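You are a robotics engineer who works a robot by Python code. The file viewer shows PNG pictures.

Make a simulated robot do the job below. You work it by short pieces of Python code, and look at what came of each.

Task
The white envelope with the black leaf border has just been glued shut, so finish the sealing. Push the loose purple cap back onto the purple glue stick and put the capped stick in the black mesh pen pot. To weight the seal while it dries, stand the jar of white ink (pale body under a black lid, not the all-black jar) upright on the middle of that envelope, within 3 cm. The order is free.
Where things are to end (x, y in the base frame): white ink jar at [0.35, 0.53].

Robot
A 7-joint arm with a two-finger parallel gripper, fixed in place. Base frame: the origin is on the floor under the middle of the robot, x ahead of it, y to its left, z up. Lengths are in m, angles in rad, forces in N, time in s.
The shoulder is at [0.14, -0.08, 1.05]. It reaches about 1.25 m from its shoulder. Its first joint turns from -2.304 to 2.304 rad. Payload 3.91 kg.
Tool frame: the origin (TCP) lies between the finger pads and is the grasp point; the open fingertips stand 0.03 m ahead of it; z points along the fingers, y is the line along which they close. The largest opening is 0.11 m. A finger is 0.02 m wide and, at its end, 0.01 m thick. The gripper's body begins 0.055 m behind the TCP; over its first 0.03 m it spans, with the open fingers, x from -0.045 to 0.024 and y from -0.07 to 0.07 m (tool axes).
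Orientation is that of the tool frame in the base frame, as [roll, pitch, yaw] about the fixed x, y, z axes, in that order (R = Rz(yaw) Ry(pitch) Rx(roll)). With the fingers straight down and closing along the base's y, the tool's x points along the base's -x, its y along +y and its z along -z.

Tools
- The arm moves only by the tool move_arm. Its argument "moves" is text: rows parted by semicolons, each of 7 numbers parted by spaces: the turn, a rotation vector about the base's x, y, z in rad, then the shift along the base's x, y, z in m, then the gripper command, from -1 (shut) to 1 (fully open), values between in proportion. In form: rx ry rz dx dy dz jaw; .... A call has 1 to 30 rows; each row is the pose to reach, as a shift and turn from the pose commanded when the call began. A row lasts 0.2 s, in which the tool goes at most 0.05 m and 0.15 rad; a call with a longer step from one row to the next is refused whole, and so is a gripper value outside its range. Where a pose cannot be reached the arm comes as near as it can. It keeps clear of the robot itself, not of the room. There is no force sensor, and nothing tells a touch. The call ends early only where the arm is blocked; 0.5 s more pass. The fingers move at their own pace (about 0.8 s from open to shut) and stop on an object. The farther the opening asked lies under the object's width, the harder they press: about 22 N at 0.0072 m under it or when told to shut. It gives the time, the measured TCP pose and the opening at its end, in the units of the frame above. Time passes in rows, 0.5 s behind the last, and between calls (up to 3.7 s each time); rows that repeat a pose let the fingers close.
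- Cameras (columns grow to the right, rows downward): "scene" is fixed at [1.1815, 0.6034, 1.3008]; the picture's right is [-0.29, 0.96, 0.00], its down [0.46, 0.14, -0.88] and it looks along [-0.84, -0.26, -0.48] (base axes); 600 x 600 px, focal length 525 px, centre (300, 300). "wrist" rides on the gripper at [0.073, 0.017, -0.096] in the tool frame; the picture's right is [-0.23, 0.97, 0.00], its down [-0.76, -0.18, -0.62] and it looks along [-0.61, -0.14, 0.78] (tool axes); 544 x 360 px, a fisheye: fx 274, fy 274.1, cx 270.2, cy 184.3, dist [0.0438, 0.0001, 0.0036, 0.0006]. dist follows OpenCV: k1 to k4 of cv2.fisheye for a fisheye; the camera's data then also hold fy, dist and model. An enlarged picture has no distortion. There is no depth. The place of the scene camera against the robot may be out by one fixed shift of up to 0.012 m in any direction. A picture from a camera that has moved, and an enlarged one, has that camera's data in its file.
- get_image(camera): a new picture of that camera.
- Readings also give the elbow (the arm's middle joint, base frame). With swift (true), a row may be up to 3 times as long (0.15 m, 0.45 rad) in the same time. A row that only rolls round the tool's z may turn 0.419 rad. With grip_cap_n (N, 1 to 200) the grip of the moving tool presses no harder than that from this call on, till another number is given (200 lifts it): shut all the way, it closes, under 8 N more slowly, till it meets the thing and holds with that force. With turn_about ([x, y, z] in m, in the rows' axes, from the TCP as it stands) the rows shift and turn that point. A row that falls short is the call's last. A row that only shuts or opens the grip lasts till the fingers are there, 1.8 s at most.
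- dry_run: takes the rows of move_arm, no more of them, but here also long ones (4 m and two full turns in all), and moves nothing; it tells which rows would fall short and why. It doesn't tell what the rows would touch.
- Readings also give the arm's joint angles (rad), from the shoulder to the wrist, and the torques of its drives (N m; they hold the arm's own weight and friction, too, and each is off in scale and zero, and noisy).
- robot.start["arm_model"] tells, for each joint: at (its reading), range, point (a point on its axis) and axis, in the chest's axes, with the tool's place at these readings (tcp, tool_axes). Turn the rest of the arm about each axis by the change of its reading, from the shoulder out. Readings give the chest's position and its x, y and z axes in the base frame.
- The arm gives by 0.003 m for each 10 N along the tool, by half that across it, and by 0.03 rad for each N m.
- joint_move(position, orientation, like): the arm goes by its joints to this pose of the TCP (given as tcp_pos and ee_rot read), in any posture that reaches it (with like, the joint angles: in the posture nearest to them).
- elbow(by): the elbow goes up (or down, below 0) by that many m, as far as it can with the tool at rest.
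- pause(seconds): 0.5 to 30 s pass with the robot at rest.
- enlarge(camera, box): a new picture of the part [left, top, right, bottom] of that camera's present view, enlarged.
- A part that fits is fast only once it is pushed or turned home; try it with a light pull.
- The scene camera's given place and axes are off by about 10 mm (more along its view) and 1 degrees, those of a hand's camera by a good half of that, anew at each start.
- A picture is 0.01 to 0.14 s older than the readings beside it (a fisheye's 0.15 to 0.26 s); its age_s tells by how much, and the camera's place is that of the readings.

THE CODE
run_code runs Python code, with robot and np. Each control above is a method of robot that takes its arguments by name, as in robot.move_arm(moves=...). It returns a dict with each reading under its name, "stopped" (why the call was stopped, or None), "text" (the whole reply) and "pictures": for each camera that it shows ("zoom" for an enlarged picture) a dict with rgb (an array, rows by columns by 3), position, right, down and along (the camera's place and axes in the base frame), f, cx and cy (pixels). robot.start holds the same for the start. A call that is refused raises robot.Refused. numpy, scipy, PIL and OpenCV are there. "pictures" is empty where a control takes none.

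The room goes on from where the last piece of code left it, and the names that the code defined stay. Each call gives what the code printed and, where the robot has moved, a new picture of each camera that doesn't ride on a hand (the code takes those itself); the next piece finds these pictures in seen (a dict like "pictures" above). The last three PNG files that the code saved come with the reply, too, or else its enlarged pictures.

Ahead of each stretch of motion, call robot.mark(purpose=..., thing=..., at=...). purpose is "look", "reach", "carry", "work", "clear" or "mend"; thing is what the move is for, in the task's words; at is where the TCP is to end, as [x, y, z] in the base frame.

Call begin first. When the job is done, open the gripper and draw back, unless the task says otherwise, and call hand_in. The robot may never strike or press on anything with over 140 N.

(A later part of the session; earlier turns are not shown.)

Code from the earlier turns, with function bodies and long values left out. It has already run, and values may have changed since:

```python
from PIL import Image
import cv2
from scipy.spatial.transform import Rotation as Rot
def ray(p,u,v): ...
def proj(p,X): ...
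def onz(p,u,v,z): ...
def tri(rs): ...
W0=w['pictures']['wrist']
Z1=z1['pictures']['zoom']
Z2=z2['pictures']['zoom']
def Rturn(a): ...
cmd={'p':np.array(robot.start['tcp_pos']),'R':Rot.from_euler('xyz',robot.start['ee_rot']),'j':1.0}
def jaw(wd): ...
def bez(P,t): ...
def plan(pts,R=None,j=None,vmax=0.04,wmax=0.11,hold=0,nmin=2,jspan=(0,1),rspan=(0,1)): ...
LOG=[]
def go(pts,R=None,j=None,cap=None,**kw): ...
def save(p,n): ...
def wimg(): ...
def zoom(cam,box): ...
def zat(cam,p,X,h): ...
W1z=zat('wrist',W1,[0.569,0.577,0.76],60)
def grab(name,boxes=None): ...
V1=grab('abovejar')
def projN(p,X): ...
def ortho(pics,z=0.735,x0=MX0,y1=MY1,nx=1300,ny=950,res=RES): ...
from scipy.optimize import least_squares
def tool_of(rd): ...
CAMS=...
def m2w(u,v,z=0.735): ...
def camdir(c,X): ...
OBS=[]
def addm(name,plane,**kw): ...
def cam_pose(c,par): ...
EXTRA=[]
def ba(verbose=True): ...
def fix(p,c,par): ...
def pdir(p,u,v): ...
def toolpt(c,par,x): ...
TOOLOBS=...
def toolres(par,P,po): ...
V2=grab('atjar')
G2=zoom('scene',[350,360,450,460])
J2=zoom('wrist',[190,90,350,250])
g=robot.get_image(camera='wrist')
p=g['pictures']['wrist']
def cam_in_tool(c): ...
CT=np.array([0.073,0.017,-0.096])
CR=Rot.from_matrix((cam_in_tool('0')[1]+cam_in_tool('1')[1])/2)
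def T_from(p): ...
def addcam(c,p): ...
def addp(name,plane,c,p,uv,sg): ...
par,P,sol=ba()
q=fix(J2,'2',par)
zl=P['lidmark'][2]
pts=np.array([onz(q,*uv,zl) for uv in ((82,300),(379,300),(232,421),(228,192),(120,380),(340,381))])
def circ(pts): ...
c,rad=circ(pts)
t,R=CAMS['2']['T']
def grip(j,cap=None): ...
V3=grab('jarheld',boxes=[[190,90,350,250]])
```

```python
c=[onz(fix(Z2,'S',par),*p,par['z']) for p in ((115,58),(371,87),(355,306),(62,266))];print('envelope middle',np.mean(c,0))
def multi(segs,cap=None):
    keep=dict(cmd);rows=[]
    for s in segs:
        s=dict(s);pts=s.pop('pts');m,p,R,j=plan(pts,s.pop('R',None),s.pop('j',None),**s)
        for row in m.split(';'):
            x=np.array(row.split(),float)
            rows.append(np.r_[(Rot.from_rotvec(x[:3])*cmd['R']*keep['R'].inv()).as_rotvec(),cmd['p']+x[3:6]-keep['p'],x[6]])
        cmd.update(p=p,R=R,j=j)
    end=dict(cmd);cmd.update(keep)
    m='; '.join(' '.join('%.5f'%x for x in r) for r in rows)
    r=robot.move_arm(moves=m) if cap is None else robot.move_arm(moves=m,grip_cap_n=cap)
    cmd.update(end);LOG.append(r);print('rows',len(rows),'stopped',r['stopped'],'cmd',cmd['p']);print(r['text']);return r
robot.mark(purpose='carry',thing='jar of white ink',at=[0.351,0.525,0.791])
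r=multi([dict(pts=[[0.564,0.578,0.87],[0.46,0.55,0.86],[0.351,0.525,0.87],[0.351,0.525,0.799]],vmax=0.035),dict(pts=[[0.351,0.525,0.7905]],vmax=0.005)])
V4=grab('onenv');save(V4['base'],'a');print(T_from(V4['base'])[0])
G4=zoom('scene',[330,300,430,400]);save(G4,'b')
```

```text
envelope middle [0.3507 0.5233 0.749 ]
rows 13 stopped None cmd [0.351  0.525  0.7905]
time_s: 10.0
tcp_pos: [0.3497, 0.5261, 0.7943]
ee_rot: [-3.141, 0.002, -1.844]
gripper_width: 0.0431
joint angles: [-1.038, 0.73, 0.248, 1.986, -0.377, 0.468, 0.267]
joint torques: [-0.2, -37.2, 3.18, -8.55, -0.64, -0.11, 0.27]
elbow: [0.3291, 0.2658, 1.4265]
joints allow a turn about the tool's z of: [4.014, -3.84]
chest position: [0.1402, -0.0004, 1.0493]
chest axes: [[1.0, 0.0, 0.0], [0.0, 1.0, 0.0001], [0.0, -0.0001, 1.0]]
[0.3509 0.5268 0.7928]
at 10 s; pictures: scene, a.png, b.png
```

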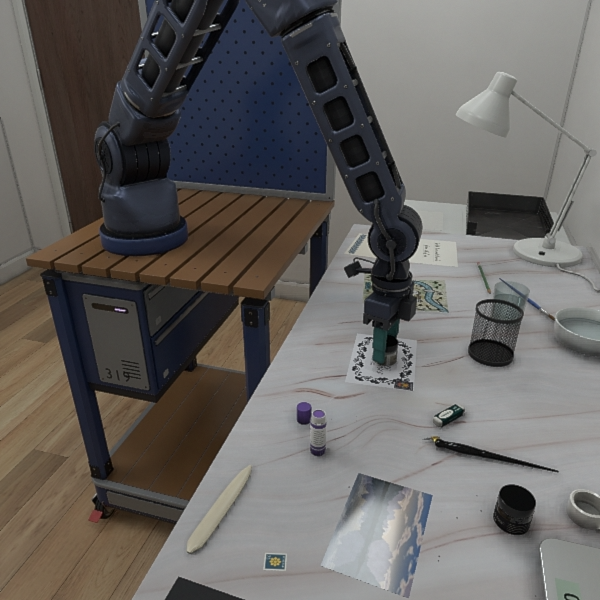

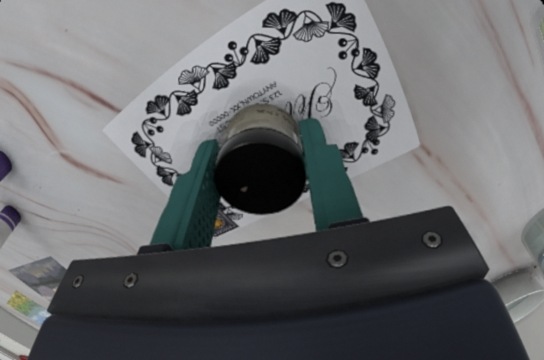

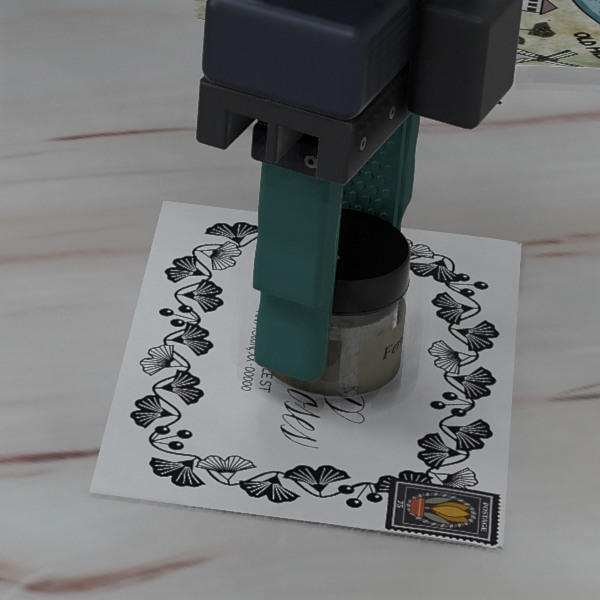

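```python
robot.mark(purpose='clear',thing='jar of white ink',at=[0.351,0.525,0.85])
r=grip(jaw(0.062))
robot.mark(purpose='reach',thing='purple cap',at=[0.5515,0.429,0.786])
r=go([[0.351,0.525,0.90],[0.38,0.51,0.91],[0.52,0.44,0.91],[0.5515,0.429,0.875]],R=Rturn(1.0),j=jaw(0.046),jspan=(0.35,0.9),rspan=(0.25,1),vmax=0.04)
V5=grab('abovecap');save(V5['base'],'a');print(T_from(V5['base'])[0])
addcam('4',V4['base']);addcam('5',V5['base'])
C5=zat('wrist',fix(V5['base'],'5',par),P['captop']-[0,0,0.01],35);K5=zat('wrist',fix(V5['base'],'5',par),P['sticktop']-[0,0,0.025],45)
save(C5,'b');save(K5,'c')
```

```text
time_s: 10.8
tcp_pos: [0.3502, 0.5247, 0.7891]
ee_rot: [-3.14, 0.002, -1.843]
gripper_width: 0.0616
joint angles: [-1.04, 0.735, 0.244, 1.988, -0.379, 0.461, 0.267]
joint torques: [-0.74, -42.69, 4.24, -9.66, -0.54, 0.23, 0.18]
elbow: [0.3316, 0.2644, 1.4197]
joints allow a turn about the tool's z of: [4.014, -3.84]
chest position: [0.1402, -0.0003, 1.0493]
chest axes: [[1.0, 0.0, 0.0], [0.0, 1.0, 0.0], [0.0, 0.0, 1.0]]
rows 11 stopped None cmd [0.5515 0.429  0.875 ]
time_s: 13.5
tcp_pos: [0.5522, 0.4287, 0.8763]
ee_rot: [-3.14, 0.005, -2.138]
gripper_width: 0.0459
joint angles: [-0.693, 0.611, 0.246, 1.957, -0.251, 0.599, 0.099]
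joint torques: [-1.14, -40.03, 4.25, -11.98, -0.56, 0.13, 0.21]
elbow: [0.4014, 0.1481, 1.4699]
joints allow a turn about the tool's z of: [4.014, -3.84]
chest position: [0.1403, -0.0003, 1.0493]
chest axes: [[1.0, 0.0, -0.0001], [0.0, 1.0, 0.0], [0.0001, 0.0, 1.0]]
[0.5545 0.4291 0.875 ]
at 13 s; pictures: scene, a.png, b.png, c.png
```

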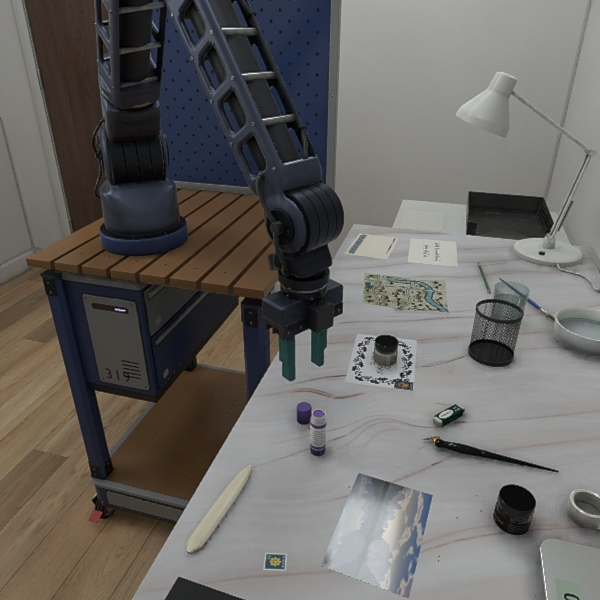

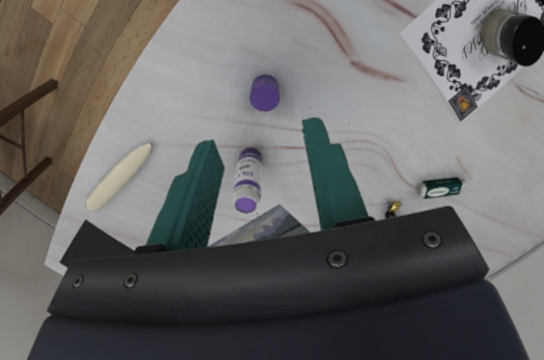

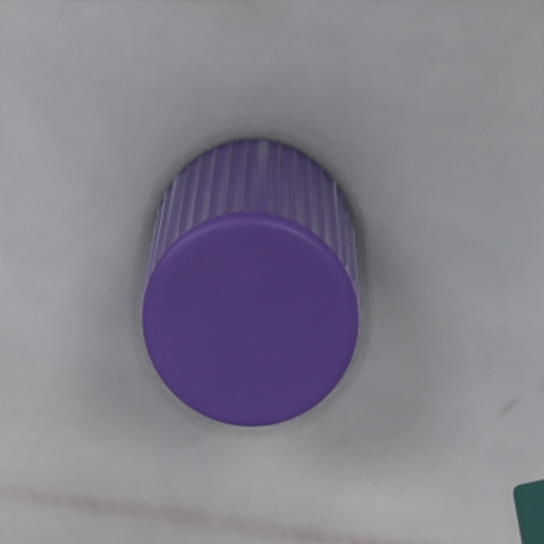

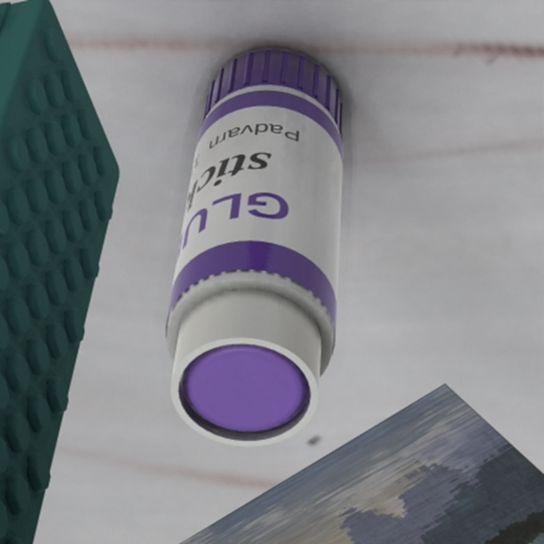

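```python
G5=zoom('scene',[255,300,355,400]);save(G5,'a')
FL5=zoom('wrist',[170,125,240,195]);FR5=zoom('wrist',[280,100,350,170])
Image.fromarray(np.hstack([FL5['rgb'],FR5['rgb']])).save('b.png')
E5=zoom('wrist',[390,0,520,130]);save(E5,'c')
```

```text
at 13 s; pictures: a.png, b.png, c.png
```

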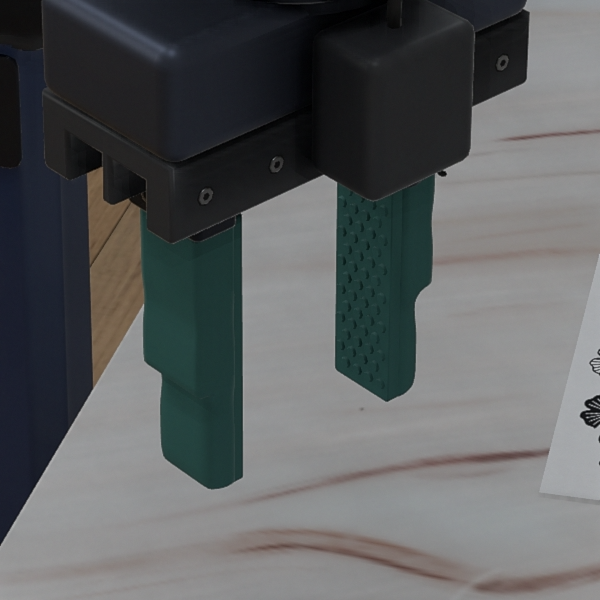

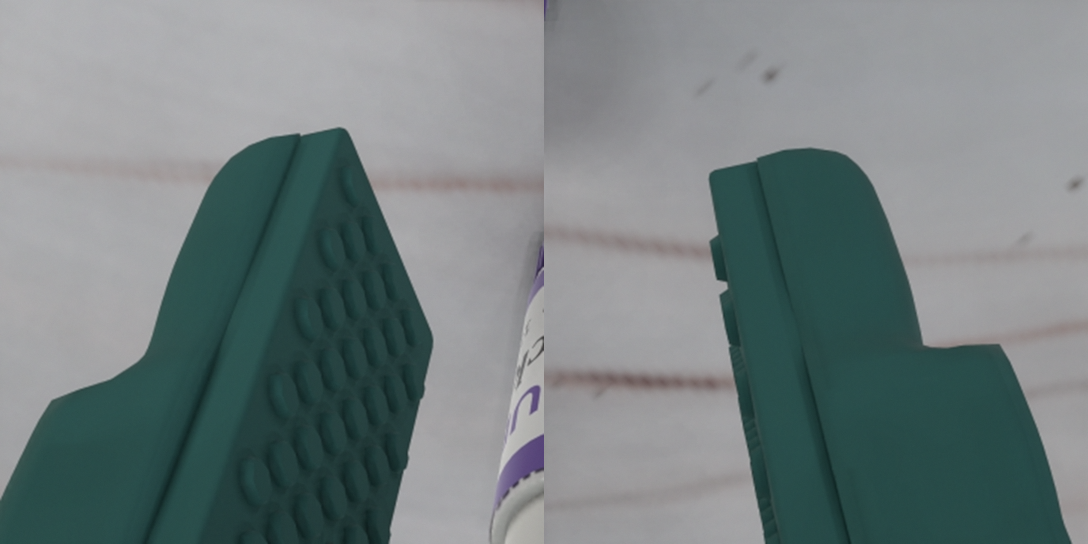

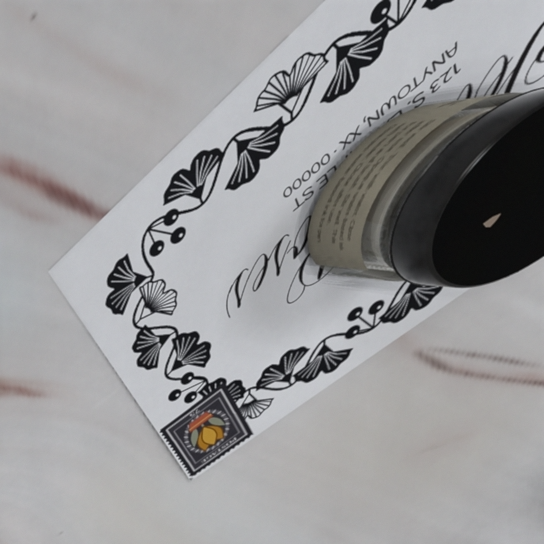

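```python
addp('envBR',1,'5',E5,(48,271),0.0015);addp('envTR',1,'5',E5,(190,480),0.002)
addp('envBR',1,'S',G4,(89,493),0.0005);addp('envTR',1,'S',G4,(503,549),0.0006)
addp('envTL',1,'S',G4,(521,242),0.0005);addp('envTL',1,'4',V4['base'],(419,146),0.003);addp('envBR',1,'4',V4['base'],(102,131),0.003)
addp('pcBL',1,'5',K5,(444,383),0.001);addp('sticktop',0,'5',K5,(245,390),0.001);addp('captop',0,'5',C5,(250,318),0.0015)
addp('sticktop',0,'S',Z1,(293,263),0.0004);addp('captop',0,'S',Z1,(204.5,219.5),0.0004)
addp('spk4',1,'5',FR5,(226,75),0.001);addp('spk4',1,'S',Z1,(367.5,296),0.0004)
addp('spk5',1,'5',FR5,(531,184),0.001);addp('spk5',1,'S',Z1,(518,281),0.0004)
h=0.046/2+0.0008
TOOLOBS+=[('5','5',FL5,(344,128),(0.0095,-h,0.03),0.0005),('5','5',FL5,(433,338),(-0.0095,-h,0.03),0.0005),('5','5',FR5,(166,173),(0.0095,h,0.03),0.0005),
('S','5',G5,(335,367),(0.0095,h,0.03),0.0005),('S','5',G5,(388,401),(-0.0095,h,0.03),0.0005),('S','5',G5,(243,477),(-0.0095,-h,0.03),0.0005)]
import inspect
src_pose=[0.0012,0.003]
def ba(verbose=True):
    names=sorted({o[0] for o in OBS});ws=[c for c in CAMS if CAMS[c]['kind']=='w']
    pl={o[0]:o[4] for o in OBS};X0=[]
    for n in names:
        rs=[]
        for o in OBS:
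            if o[0]==n:
                p=CAMS[o[1]]['p'];rs.append((p['position'],np.stack([p['right'],p['down'],p['along']],1)@o[2]))
        X0.append(rs[0][0]+rs[0][1]*(0.749-rs[0][0][2])/rs[0][1][2] if pl[n] else tri(rs)[0])
    k=13+6*len(ws)
    def un(x):
        par={'s':x[:6],'w':x[6:12],'z':x[12]}
        for i,c in enumerate(ws): par[c]=x[13+6*i:19+6*i]
        return par,dict(zip(names,x[k:].reshape(-1,3)))
    def res(x):
        par,P=un(x);po={c:cam_pose(c,par) for c in CAMS};r=[]
        for n,c,d,sg,_ in OBS:
            o,R=po[c];e=R.T@(P[n]-o);r.append((e/np.linalg.norm(e)-d)/sg)
        r.append([(P[n][2]-par['z']-(0.0005 if n[:2] in('en','pc') else 0))/0.0004 for n in names if pl[n]])
        r+= [par['s'][:3]/0.012,par['s'][3:]/0.015,par['w'][:3]/0.005,par['w'][3:]/0.009]
        for c in ws: r+=[par[c][:3]/src_pose[0],par[c][3:]/src_pose[1]]
        for f in EXTRA: r.append(f(par,P,po))
        return np.concatenate(r)
    x0=np.r_[np.zeros(12),0.749,np.zeros(6*len(ws)),np.ravel(X0)]
    s=least_squares(res,x0,loss='soft_l1',f_scale=2,x_scale=0.001)
    par,P=un(s.x);sd=np.sqrt(np.diag(np.linalg.pinv(s.jac.T@s.jac)))
    if verbose:
        print('cost',s.cost,'n',len(OBS));print(par);print('sd',sd[:13])
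        for n in names:
            if not pl[n]: print(n,P[n])
        e=np.linalg.norm(s.fun[:3*len(OBS)].reshape(-1,3),axis=1)
        print([(OBS[i][0],OBS[i][1],round(e[i],1)) for i in np.argsort(-e)[:6]])
    return par,P,s
par,P,sol=ba()
for c,ct,p,uv,x,sg in TOOLOBS: print(uv,proj(fix(p,c,par),toolpt(ct,par,x)))
print('tcp5',toolpt('5',par,[0,0,0]))
def ring(im,q,c,r,col,R=None):
    a=np.linspace(0,2*np.pi,73);X=np.c_[r*np.cos(a),r*np.sin(a),0*a]
    if R is not None: X=R.apply(X)
    u,v=projN(q,np.array(c)+X)
    for i in range(0,72,2): cv2.circle(im,(int(round((u[i]-.5)*16)),int(round((v[i]-.5)*16))),16,col,-1,cv2.LINE_AA,4)
def model(p,c):
    q=fix(p,c,par);im=p['rgb'].copy();z=par['z'];a=P['captop'];b=P['sticktop']
    ring(im,q,a-[0,0,0.0005],0.0105,(0,255,0));ring(im,q,[a[0],a[1],z],0.0105,(255,255,0))
    ring(im,q,b,0.009,(0,255,0));ring(im,q,b-[0,0,0.012],0.009,(255,0,0));ring(im,q,b-[0,0,0.0125],0.0105,(0,255,255));ring(im,q,[b[0],b[1],z],0.0105,(255,255,0))
    return im
Image.fromarray(model(Z1,'S')).save('a.png');Image.fromarray(model(C5,'5')).save('b.png');Image.fromarray(model(K5,'5')).save('c.png')
```

```text
cost 23.235232455171573 n 67
{'s': array([-0.0149,  0.0009,  0.0009,  0.009 ,  0.011 ,  0.0038]), 'w': array([-0.0016,  0.0058, -0.0019,  0.0018, -0.0044, -0.0012]), 'z': np.float64(0.7493683880288178), '0': array([-0.0001,  0.0002, -0.001 , -0.0008,  0.0006, -0.0004]), '1': array([ 0.0006,  0.0006,  0.0008, -0.0008, -0.0009, -0.0032]), '2': array([ 0.0012, -0.0006, -0.0003, -0.0006, -0.0011, -0.0002]), '4': array([-0.0002, -0.001 , -0.0003, -0.0003, -0.    , -0.0001]), '5': array([-0.0013,  0.0008,  0.0008,  0.0026,  0.0017,  0.0053])}
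sd [0.0023 0.0032 0.0029 0.0029 0.0039 0.0031 0.0006 0.0005 0.0006 0.0032
 0.0033 0.0028 0.0009]
captop [0.5515 0.4303 0.7759]
lidc [0.5655 0.5815 0.7923]
lidmark [0.5738 0.5806 0.7933]
nib [0.5497 0.6125 0.7554]
oval [0.4906 0.6429 0.7632]
sticktop [0.6114 0.4687 0.8193]
[('oval', '0', np.float64(1.2)), ('envTR', 'S', np.float64(1.1)), ('sticktop', '1', np.float64(0.9)), ('envTR', 'S', np.float64(0.8)), ('sticktop', '5', np.float64(0.8)), ('pcBL', '2', np.float64(0.8))]
(347, 141) [352.2656 139.8676]
(443, 340) [446.2089 332.8566]
(156, 178) [140.0158 183.6734]
(384, 314) [381.5939 315.4068]
(243, 517) [235.8691 508.1664]
(344, 128) [343.8862 128.9586]
(433, 338) [430.051  336.8433]
(166, 173) [157.3762 176.1728]
(335, 367) [337.8176 367.6886]
(388, 401) [389.3278 400.1886]
(243, 477) [245.2277 476.5357]
tcp5 [0.5531 0.4299 0.8758]
at 13 s; pictures: a.png, b.png, c.png
```

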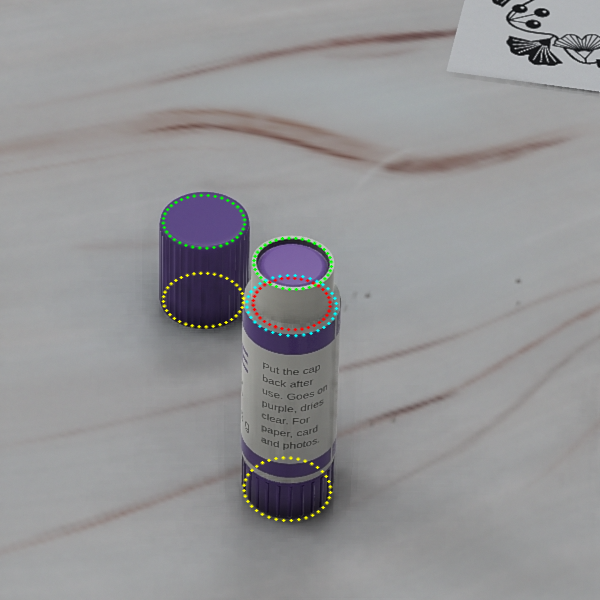

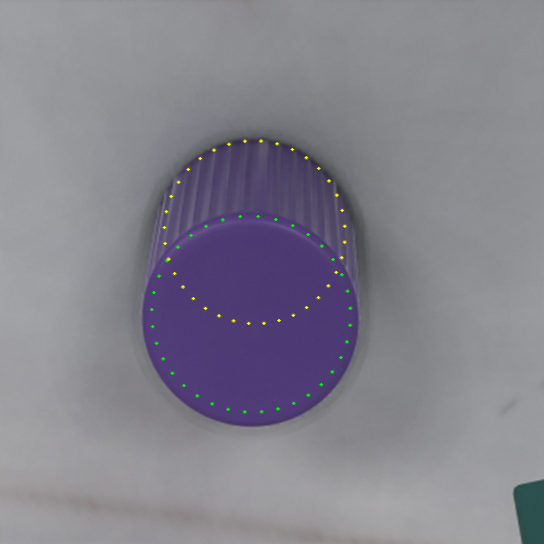

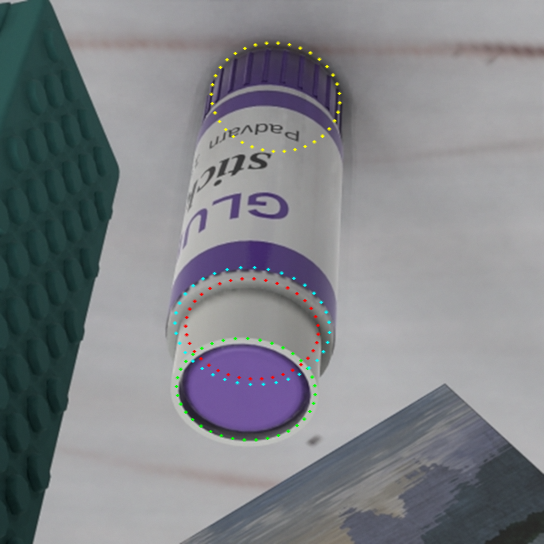

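```python
r=go([[0.5512,0.4297,0.786]],j=jaw(0.038),vmax=0.025,hold=1)
V6=grab('atcap');save(V6['base'],'a');print(T_from(V6['base'])[0]);addcam('6',V6['base'])
C6=zoom('wrist',[205,95,315,205]);save(C6,'b')
G6=zoom('scene',[255,350,355,450]);save(G6,'c')
```

```text
rows 6 stopped None cmd [0.5512 0.4297 0.786 ]
time_s: 15.2
tcp_pos: [0.5527, 0.4298, 0.7868]
ee_rot: [-3.141, 0.0, -2.138]
gripper_width: 0.0422
joint angles: [-0.737, 0.749, 0.194, 1.948, -0.291, 0.471, 0.138]
joint torques: [-0.02, -43.81, 3.65, -9.83, -0.39, 0.2, 0.17]
elbow: [0.4304, 0.194, 1.4184]
joints allow a turn about the tool's z of: [4.014, -3.84]
chest position: [0.1403, -0.0003, 1.0493]
chest axes: [[1.0, 0.0, -0.0001], [0.0, 1.0, 0.0], [0.0001, 0.0, 1.0]]
[0.5546 0.4317 0.786 ]
at 15 s; pictures: scene, a.png, b.png, c.png
```

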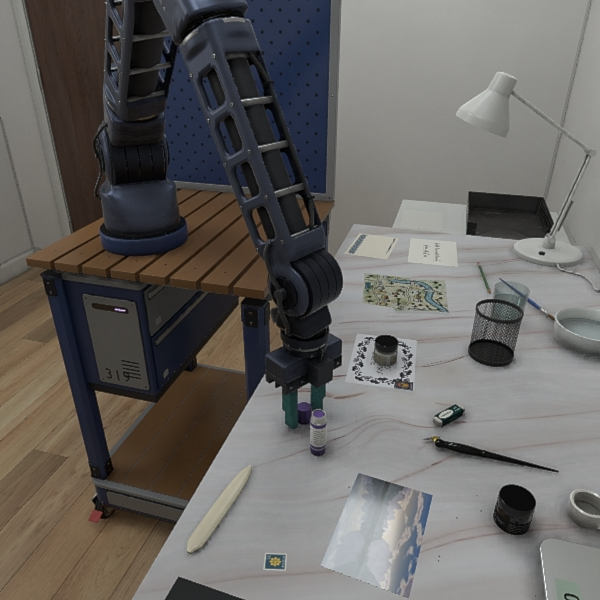

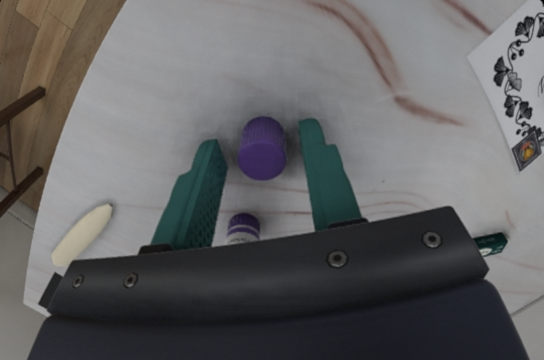

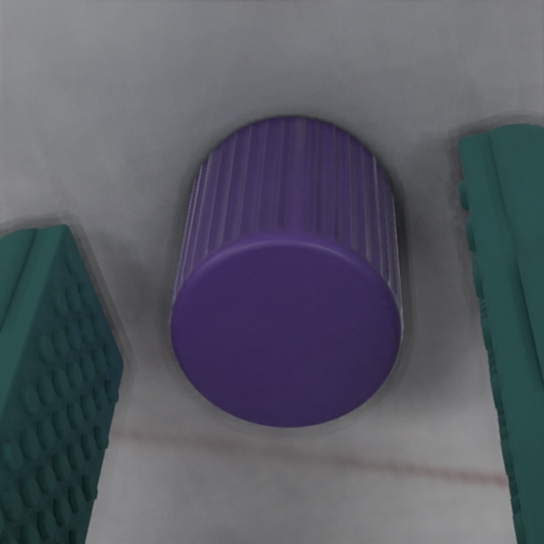

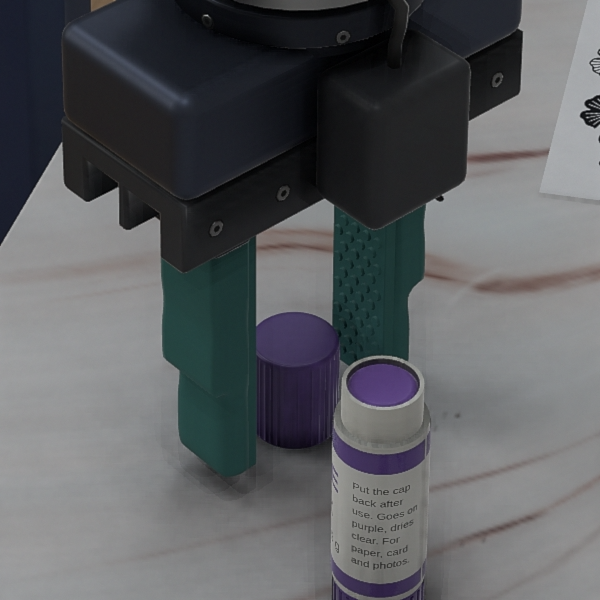

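```python
def intool(p):
    # picture with the camera pose given in the tool frame
    q=dict(p);Rc=(CR*Rot.from_rotvec(par['w'][3:])).as_matrix()
    q.update(position=CT+par['w'][:3],right=Rc[:,0],down=Rc[:,1],along=Rc[:,2]);return q
def cyl_fit(q,pts,z):
    X=np.array([onz(q,*uv,z) for uv in pts]);return circ(X)
capp=[(171,325),(402,325),(285,427),(200,392),(372,395),(283,233),(200,264),(368,264)]
for z in (0.009,0.011,0.013): print(z,cyl_fit(intool(C6),capp,z))
for z in (0.036,0.037,0.038):
    print('bottom',z,onz(intool(C6),295,116,z))
addp('captop',0,'6',C6,(286,325),0.002)
h=0.0422/2+0.0008
TOOLOBS+=[('6','6',C6,(67,225),(0.0095,-h,0.03),0.0005),('6','6',C6,(123,362),(-0.0095,-h,0.03),0.0005),('6','6',C6,(459,139),(0.0095,h,0.03),0.0005),('S','6',G6,(256,464),(-0.0095,-h,0.03),0.0005)]
addp('spk5',1,'6',V6['base'],(383,180.5),0.003);addp('envBR',1,'6',V6['base'],(467.5,55),0.003)
par,P,sol=ba()
t6=toolpt('6',par,[0,0,0]);R6=Rot.from_rotvec(par['6'][3:])*CAMS['6']['T'][1]
print(t6,R6.as_euler('xyz'),'cap in tool',R6.inv().apply(P['captop']-t6))
```

```text
0.009 (array([0.0031, 0.0025]), np.float64(0.011383763628806005))
0.011 (array([0.0018, 0.0021]), np.float64(0.011596710851884866))
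0.013 (array([0.0005, 0.0017]), np.float64(0.011809658074963746))
bottom 0.036 [0.0136 0.0054 0.036 ]
bottom 0.037 [0.0131 0.0052 0.037 ]
bottom 0.038 [0.0127 0.0051 0.038 ]
cost 26.72298484916124 n 70
{'s': array([-0.0145,  0.0008,  0.0017,  0.0082,  0.0112,  0.0038]), 'w': array([-0.0017,  0.0056, -0.0015,  0.0016, -0.0045, -0.0009]), 'z': np.float64(0.7490543703022718), '0': array([-0.0002,  0.0002, -0.0009, -0.0006,  0.001 , -0.0003]), '1': array([ 0.0004,  0.0006,  0.0008, -0.0008, -0.0009, -0.0033]), '2': array([ 0.001 , -0.0007, -0.0002, -0.0006, -0.0011, -0.0003]), '4': array([-0.0004, -0.0011, -0.0003, -0.0002,  0.0001, -0.0002]), '5': array([-0.0014,  0.0007,  0.0006,  0.0033,  0.0028,  0.0059]), '6': array([ 0.0007,  0.0002,  0.    , -0.0006, -0.0021, -0.0002])}
sd [0.0022 0.0032 0.0028 0.0028 0.0038 0.003  0.0005 0.0005 0.0006 0.0032
 0.0032 0.0027 0.0008]
captop [0.5516 0.4303 0.7756]
lidc [0.5655 0.5815 0.792 ]
lidmark [0.5739 0.5806 0.7931]
nib [0.5498 0.6126 0.7551]
oval [0.4907 0.643  0.7629]
sticktop [0.6114 0.4686 0.819 ]
[('envBR', '6', np.float64(1.6)), ('oval', '0', np.float64(1.3)), ('sticktop', '1', np.float64(1.2)), ('envTR', 'S', np.float64(1.1)), ('sticktop', '5', np.float64(0.9)), ('envBR', '5', np.float64(0.9))]
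[0.5553 0.4319 0.786 ] [-3.1406 -0.     -2.1379] cap in tool [0.0034 0.0023 0.0104]
at 15 s; pictures: none, as the robot has not moved
```

```python
r=robot.move_arm(moves='0 0 0 -0.003 -0.001 0 %.4f; 0 0 0 -0.003 -0.001 0 -1'%cmd['j']);LOG.append(r);print(r['text'])
cmd['p']=cmd['p']+[-0.003,-0.001,0];cmd['j']=-1
V7=grab('capheld',boxes=[[205,95,315,205]]);C7=V7['tiles'][0];save(C7,'a');print(T_from(V7['base'])[0]);addcam('7',V7['base'])
G7=zoom('scene',[255,350,355,450]);save(G7,'b')
```

```text
time_s: 15.9
tcp_pos: [0.5503, 0.4294, 0.7887]
ee_rot: [-3.141, 0.002, -2.138]
gripper_width: 0.0221
joint angles: [-0.74, 0.745, 0.194, 1.955, -0.291, 0.468, 0.141]
joint torques: [-0.47, -43.0, 3.67, -9.71, -0.43, 0.14, 0.21]
elbow: [0.4294, 0.1983, 1.4174]
joints allow a turn about the tool's z of: [4.014, -3.84]
chest position: [0.1403, -0.0003, 1.0493]
chest axes: [[1.0, 0.0, -0.0001], [0.0, 1.0, 0.0], [0.0001, 0.0, 1.0]]
[0.5514 0.4296 0.7867]
at 16 s; pictures: scene, a.png, b.png
```

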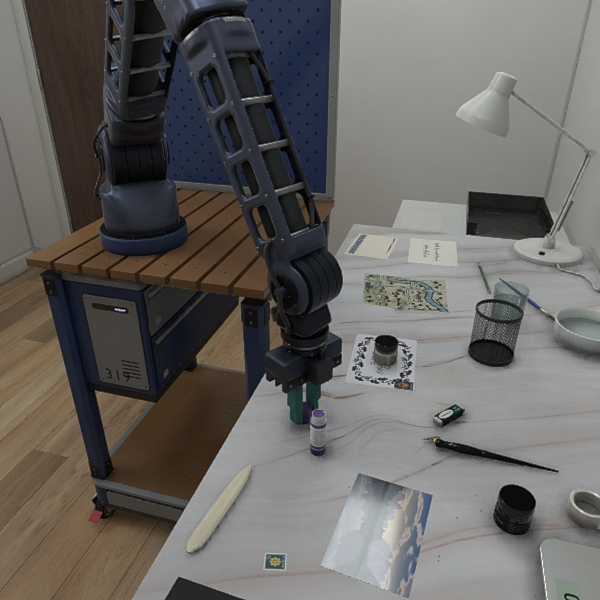

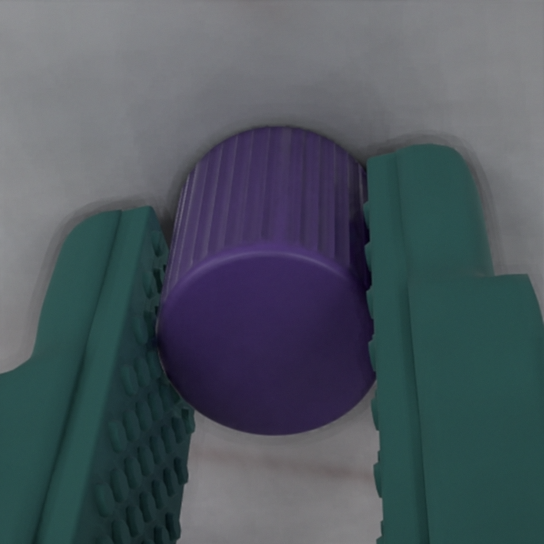

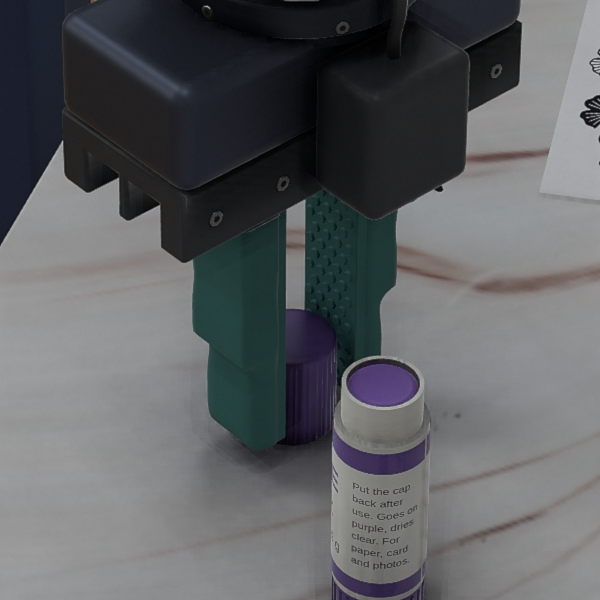

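```python
capp7=[(158,335),(272,435),(190,403),(355,405),(272,241),(195,267),(345,266)]
for z in (0.011,0.012,0.013): print(z,cyl_fit(intool(C7),capp7,z))
print(onz(intool(C7),283,126,0.038))
tgt=np.array([0.6085,0.4675,0.863])
pts=[[0.548,0.4287,0.875],[0.56,0.436,0.885],[tgt[0],tgt[1],0.89],tgt]
for t in np.linspace(0,1,11):
    x=bez([cmd['p']]+pts,t);print(round(np.linalg.norm(x[:2]-tgt[:2]),4),round(x[2]-0.038-0.819,4))
robot.mark(purpose='carry',thing='purple cap',at=[0.6114,0.4686,0.863])
r=go(pts,vmax=0.025,hold=1)
V8=grab('hover',boxes=[[205,80,315,190]]);C8=V8['tiles'][0];save(C8,'a');print(T_from(V8['base'])[0]);addcam('8',V8['base'])
G8=zoom('scene',[270,365,370,465]);save(G8,'b');save(V8['base'],'c')
```

```text
0.011 (array([0.0012, 0.0003]), np.float64(0.011567570812120101))
0.012 (array([0.0005, 0.0001]), np.float64(0.011674138840672104))
0.013 (array([-0.0001, -0.0001]), np.float64(0.011780706869224096))
[0.0118 0.0033 0.038 ]
0.0717 -0.071
0.0708 -0.0399
0.0677 -0.0166
0.0621 0.0003
0.0541 0.0119
0.0441 0.0192
0.0329 0.0228
0.0213 0.0232
0.0108 0.0206
0.0031 0.015
0.0 0.006
rows 10 stopped None cmd [0.6085 0.4675 0.863 ]
time_s: 18.3
tcp_pos: [0.6066, 0.4677, 0.863]
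ee_rot: [-3.141, 0.0, -2.138]
gripper_width: 0.0221
joint angles: [-0.684, 0.709, 0.241, 1.792, -0.253, 0.67, 0.066]
joint torques: [-0.41, -44.27, 4.3, -12.62, -0.56, 0.19, 0.17]
elbow: [0.4305, 0.1706, 1.4305]
joints allow a turn about the tool's z of: [4.014, -3.665]
chest position: [0.1403, -0.0003, 1.0493]
chest axes: [[1.0, 0.0, -0.0001], [0.0, 1.0, 0.0], [0.0001, 0.0, 1.0]]
[0.6078 0.4677 0.8624]
at 18 s; pictures: scene, a.png, b.png, c.png
```

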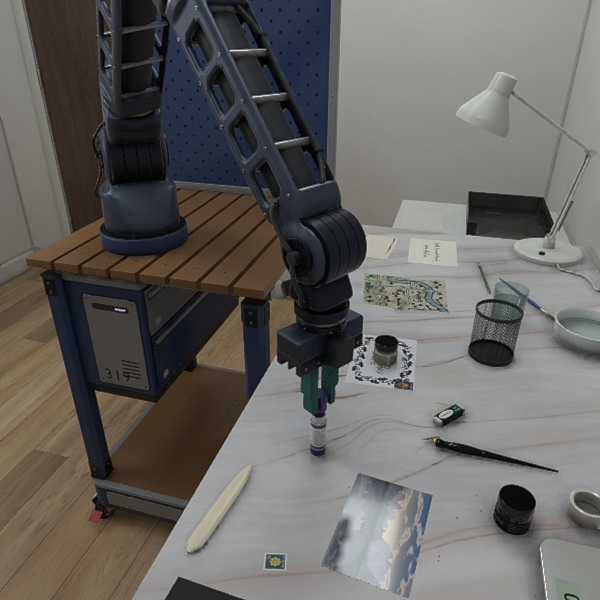

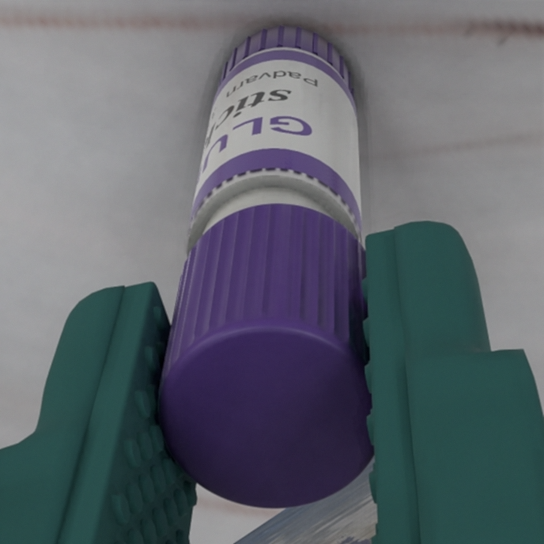

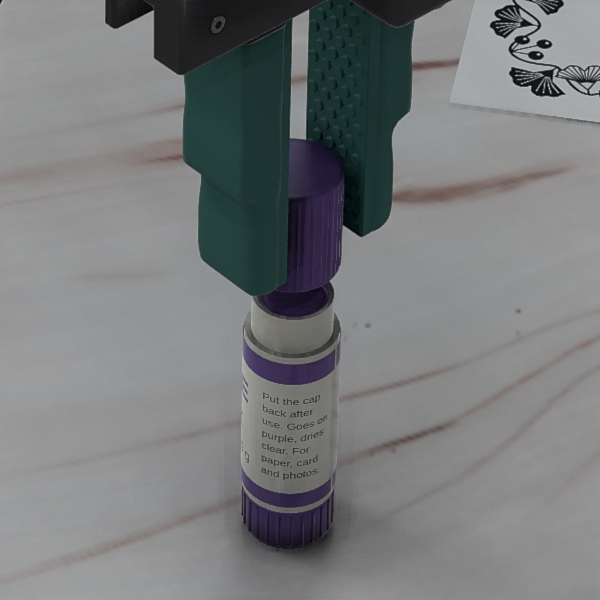

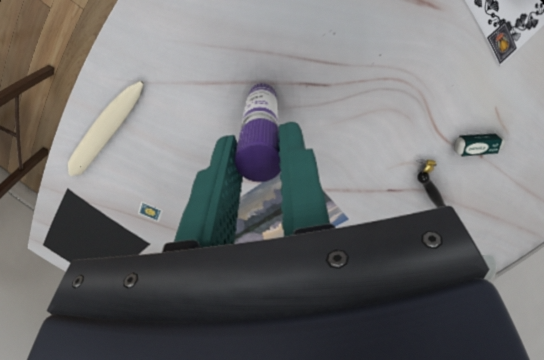

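```python
H8=zoom('scene',[295,383,345,433]);K8=zoom('wrist',[228,78,298,148])
def grid(im,st=50):
    im=im.copy()
    for x in range(0,im.shape[1],st):
        for y in range(0,im.shape[0],st): cv2.drawMarker(im,(x,y),(255,0,0),cv2.MARKER_CROSS,5,1)
    return im
def gam(im,g=0.6): return (255*(im/255.)**g).astype(np.uint8)
Image.fromarray(grid(gam(H8['rgb']))).save('a.png');Image.fromarray(grid(gam(K8['rgb'],0.8))).save('b.png')
addp('stamp',1,'8',V8['base'],(150,212),0.003);addp('envTR',1,'8',V8['base'],(500.5,64.5),0.004);addp('spk4',1,'8',V8['base'],(334,32.5),0.003)
h=0.0221/2+0.0008
TOOLOBS+=[('8','8',C8,(153,282),(0.0095,-h,0.03),0.0005),('8','8',C8,(365,236),(0.0095,h,0.03),0.0005),('S','8',G8,(288,281),(-0.0095,-h,0.03),0.0005),('S','8',G8,(362,237),(-0.0095,h,0.03),0.0005)]
par,P,sol=ba()
t8=toolpt('8',par,[0,0,0]);R8=Rot.from_rotvec(par['8'][3:])*CAMS['8']['T'][1]
print(t8,R8.as_euler('xyz'),'stick top in tool',R8.inv().apply(P['sticktop']-t8))
```

```text
cost 30.574260933521003 n 73
{'s': array([-0.0143,  0.0002,  0.001 ,  0.0088,  0.0119,  0.0037]), 'w': array([-0.0019,  0.0056, -0.0013,  0.0013, -0.0052, -0.0005]), 'z': np.float64(0.7488891778044939), '0': array([-0.0005,  0.0001, -0.0008, -0.0004,  0.0013,  0.0002]), '1': array([ 0.0002,  0.0004,  0.0007, -0.0011, -0.001 , -0.0032]), '2': array([ 0.0008, -0.0009, -0.0001, -0.0006, -0.0008, -0.0002]), '4': array([-0.0006, -0.0012, -0.0002, -0.0003,  0.0002, -0.0001]), '5': array([-0.0015,  0.0005,  0.0004,  0.004 ,  0.0036,  0.0064]), '6': array([ 0.0005,  0.0001, -0.0001, -0.0005, -0.0018, -0.0001]), '7': array([-0.,  0., -0.,  0.,  0.,  0.]), '8': array([ 0.001 ,  0.0008,  0.0002, -0.0002, -0.0016, -0.0011])}
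sd [0.0021 0.003  0.0028 0.0028 0.0037 0.003  0.0005 0.0005 0.0005 0.0031
 0.0031 0.0026 0.0007]
captop [0.5514 0.4302 0.7754]
lidc [0.5655 0.5814 0.7918]
lidmark [0.5739 0.5805 0.7928]
nib [0.5498 0.6124 0.755 ]
oval [0.4908 0.6428 0.7627]
sticktop [0.6112 0.4685 0.8186]
[('envTR', '8', np.float64(1.4)), ('envBR', '6', np.float64(1.4)), ('oval', '0', np.float64(1.3)), ('sticktop', '1', np.float64(1.3)), ('envTR', 'S', np.float64(1.1)), ('spk4', '8', np.float64(1.0))]
[0.6088 0.4685 0.8626] [-3.1404  0.0007 -2.1395] stick top in tool [-0.0012 -0.0021  0.044 ]
at 18 s; pictures: a.png, b.png
```

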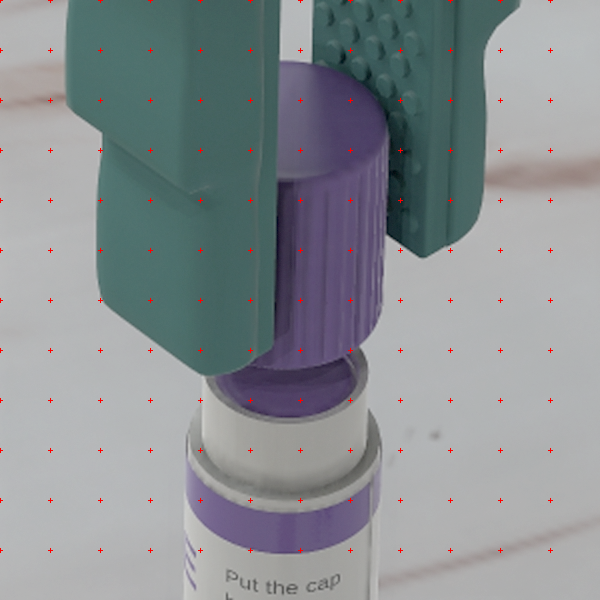

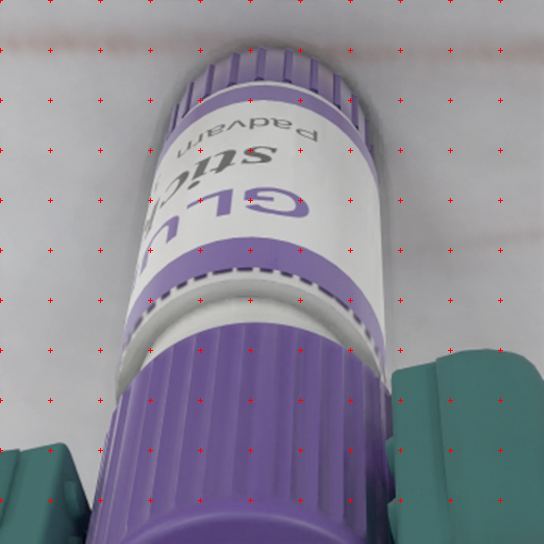

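```python
from scipy.ndimage import map_coordinates,gaussian_filter
def snap(p,guess,w=7):
    # refine hand-picked points of a curve along its normal
    im=gaussian_filter(gam(p['rgb']).astype(float),(1.2,1.2,0));g=np.array(guess,float)
    from scipy.interpolate import splprep,splev
    tck,_=splprep(g.T,s=0,k=min(3,len(g)-1));t=np.linspace(0,1,25)
    X=np.array(splev(t,tck)).T;D=np.array(splev(t,tck,der=1)).T;N=np.c_[-D[:,1],D[:,0]];N/=np.linalg.norm(N,axis=1)[:,None]
    s=np.arange(-w,w+.01,.25);out=[]
    for x,n in zip(X,N):
        L=x+s[:,None]*n;v=np.stack([map_coordinates(im[...,c],[L[:,1]-.5,L[:,0]-.5],order=1,mode='nearest') for c in range(3)],1)
        gr=gaussian_filter(np.linalg.norm(np.gradient(v,axis=0),axis=1),2);out.append(L[np.argmax(gr)])
    return np.array(out)
def circ_res(q,pts,c,r):
    X=np.array([onz(q,*uv,c[2]) for uv in pts]);return np.linalg.norm(X[:,:2]-c[:2],axis=1)-r
def sil_res(q,pts,c,r):
    out=[]
    for uv in pts:
        o,d=ray(q,*uv);d2=d[:2]/np.linalg.norm(d[:2]);e=c[:2]-o[:2];out.append(abs(e[0]*d2[1]-e[1]*d2[0])-r)
    return np.array(out)
qs=fix(H8,'S',par);qk=fix(K8,'8',par);qc=fix(C8,'8',par)
band_s=snap(H8,[(192,512),(215,533),(250,548),(300,552),(340,541),(365,524)])
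band_w=snap(K8,[(140,300),(175,263),(220,242),(270,237),(320,250),(365,285)])
neck_s=snap(H8,[(212,392),(240,414),(285,423),(330,413),(360,392)],4)
ssil_s=np.vstack([snap(H8,[(186,470),(186,485),(185.5,500)],4),snap(H8,[(381,470),(380.5,485),(380,500)],4)])
rim_s=snap(H8,[(275,368),(300,369),(330,363),(360,346),(376,325)],5)
rim_w=snap(K8,[(135,385),(165,350),(205,329),(255,322),(305,329),(345,350),(378,385)])
top_s=snap(H8,[(283,61),(295,61),(308,62)],4)
top_w=snap(C8,[(200,485),(235,502),(270,507),(310,501),(350,480)],5)
csil_s=snap(H8,[(385.5,245),(384.5,270),(383,300)],4)
csil_w=snap(C8,[(187,262),(180,290),(174,318)],4)
def f_st(x):
    c=x[:2];return np.r_[circ_res(qs,band_s,np.r_[c,x[2]],x[3]),circ_res(qk,band_w,np.r_[c,x[2]],x[3]),sil_res(qs,ssil_s,c,x[3])*0.5,circ_res(qs,neck_s,np.r_[c,x[4]],x[5])]*1000
s1=least_squares(f_st,[0.611,0.4685,0.80,0.0112,0.8186,0.0094],x_scale=0.001,loss='soft_l1',f_scale=0.15);print('stick',s1.x*1000,np.std(s1.fun))
def f_cap(x):
    c=x[:2];return np.r_[circ_res(qs,rim_s,np.r_[c,x[2]],x[4]),circ_res(qk,rim_w,np.r_[c,x[2]],x[4]),circ_res(qs,top_s,np.r_[c,x[3]],x[4]-0.0003)*0.5,circ_res(qc,top_w,np.r_[c,x[3]],x[4]-0.0003),sil_res(qs,csil_s,c,x[4]),sil_res(qc,csil_w,c,x[4])]*1000
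s2=least_squares(f_cap,[0.609,0.4685,0.825,0.851,0.0113],x_scale=0.001,loss='soft_l1',f_scale=0.15);print('cap',s2.x*1000,np.std(s2.fun))
print('stick - cap',(s1.x[:2]-s2.x[:2])*1000,'gap',(s2.x[2]-s1.x[4])*1000)
def dots(p,sets):
    im=gam(p['rgb']).copy()
    for S in sets:
        for u,v in S: cv2.circle(im,(int(u),int(v)),1,(255,0,0),-1)
    return im
im=dots(H8,[band_s,neck_s,ssil_s,rim_s,top_s,csil_s]);ring(im,qs,np.r_[s2.x[:3]],s2.x[4],(0,255,0));ring(im,qs,np.r_[s1.x[:3]],s1.x[3],(0,255,0));Image.fromarray(im).save('a.png')
im=dots(K8,[band_w,rim_w]);ring(im,qk,np.r_[s2.x[:3]],s2.x[4],(0,255,0));ring(im,qk,np.r_[s1.x[:3]],s1.x[3],(0,255,0));Image.fromarray(im).save('b.png')
```

```text
stick [611.6304 468.6826 801.3926  11.3143 819.574    9.6691] 0.2618235733953152
cap [608.1172 467.3765 825.7652 852.3885  11.4143] 0.11461077124295344
stick - cap [3.5132 1.3061] gap 6.191271106400942
at 18 s; pictures: a.png, b.png
```

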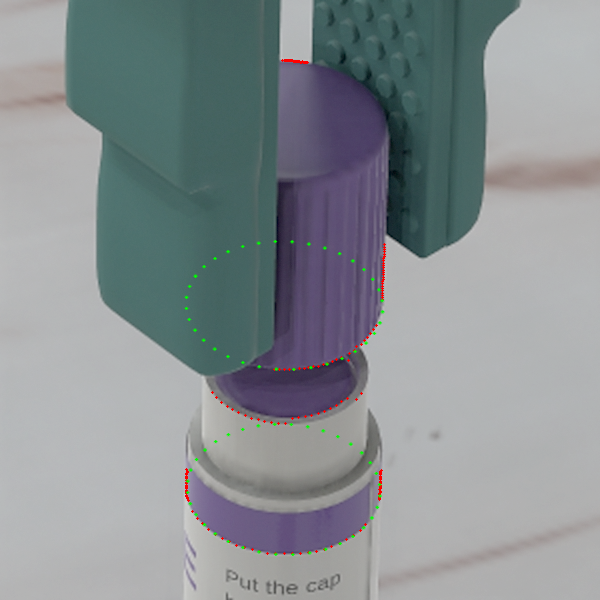

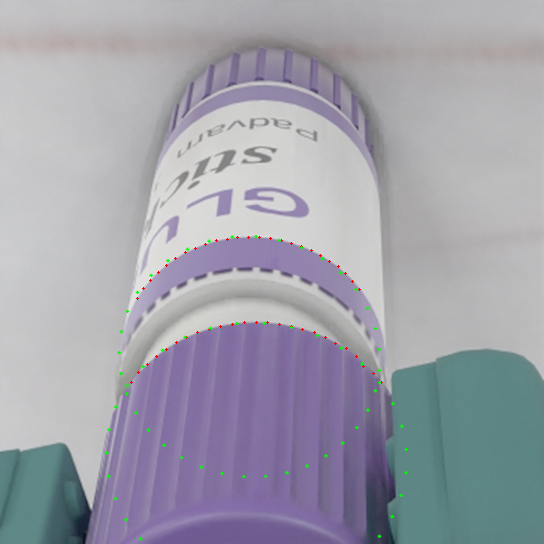

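```python
r=go([cmd['p']+[0.0032,0.001,-0.003]],nmin=2,hold=1)
V9=grab('hover2',boxes=[[205,80,315,190],[228,78,298,148]]);C9,K9=V9['tiles'];print(T_from(V9['base'])[0]);addcam('9',V9['base'])
H9=zoom('scene',[295,383,345,433])
Image.fromarray(grid(gam(H9['rgb']))).save('a.png');Image.fromarray(grid(gam(K9['rgb'],0.8))).save('b.png');save(V9['base'],'c')
```

```text
rows 3 stopped None cmd [0.6117 0.4685 0.86  ]
time_s: 19.2
tcp_pos: [0.6096, 0.4703, 0.8599]
ee_rot: [-3.141, 0.0, -2.138]
gripper_width: 0.0221
joint angles: [-0.684, 0.717, 0.241, 1.784, -0.253, 0.67, 0.065]
joint torques: [-0.47, -44.3, 4.34, -11.72, -0.53, 0.16, 0.19]
elbow: [0.4337, 0.1719, 1.4294]
joints allow a turn about the tool's z of: [4.014, -3.665]
chest position: [0.1403, -0.0003, 1.0493]
chest axes: [[1.0, 0.0, -0.0001], [0.0, 1.0, 0.0], [0.0001, 0.0, 1.0]]
[0.6112 0.4701 0.8607]
at 19 s; pictures: scene, a.png, b.png, c.png
```

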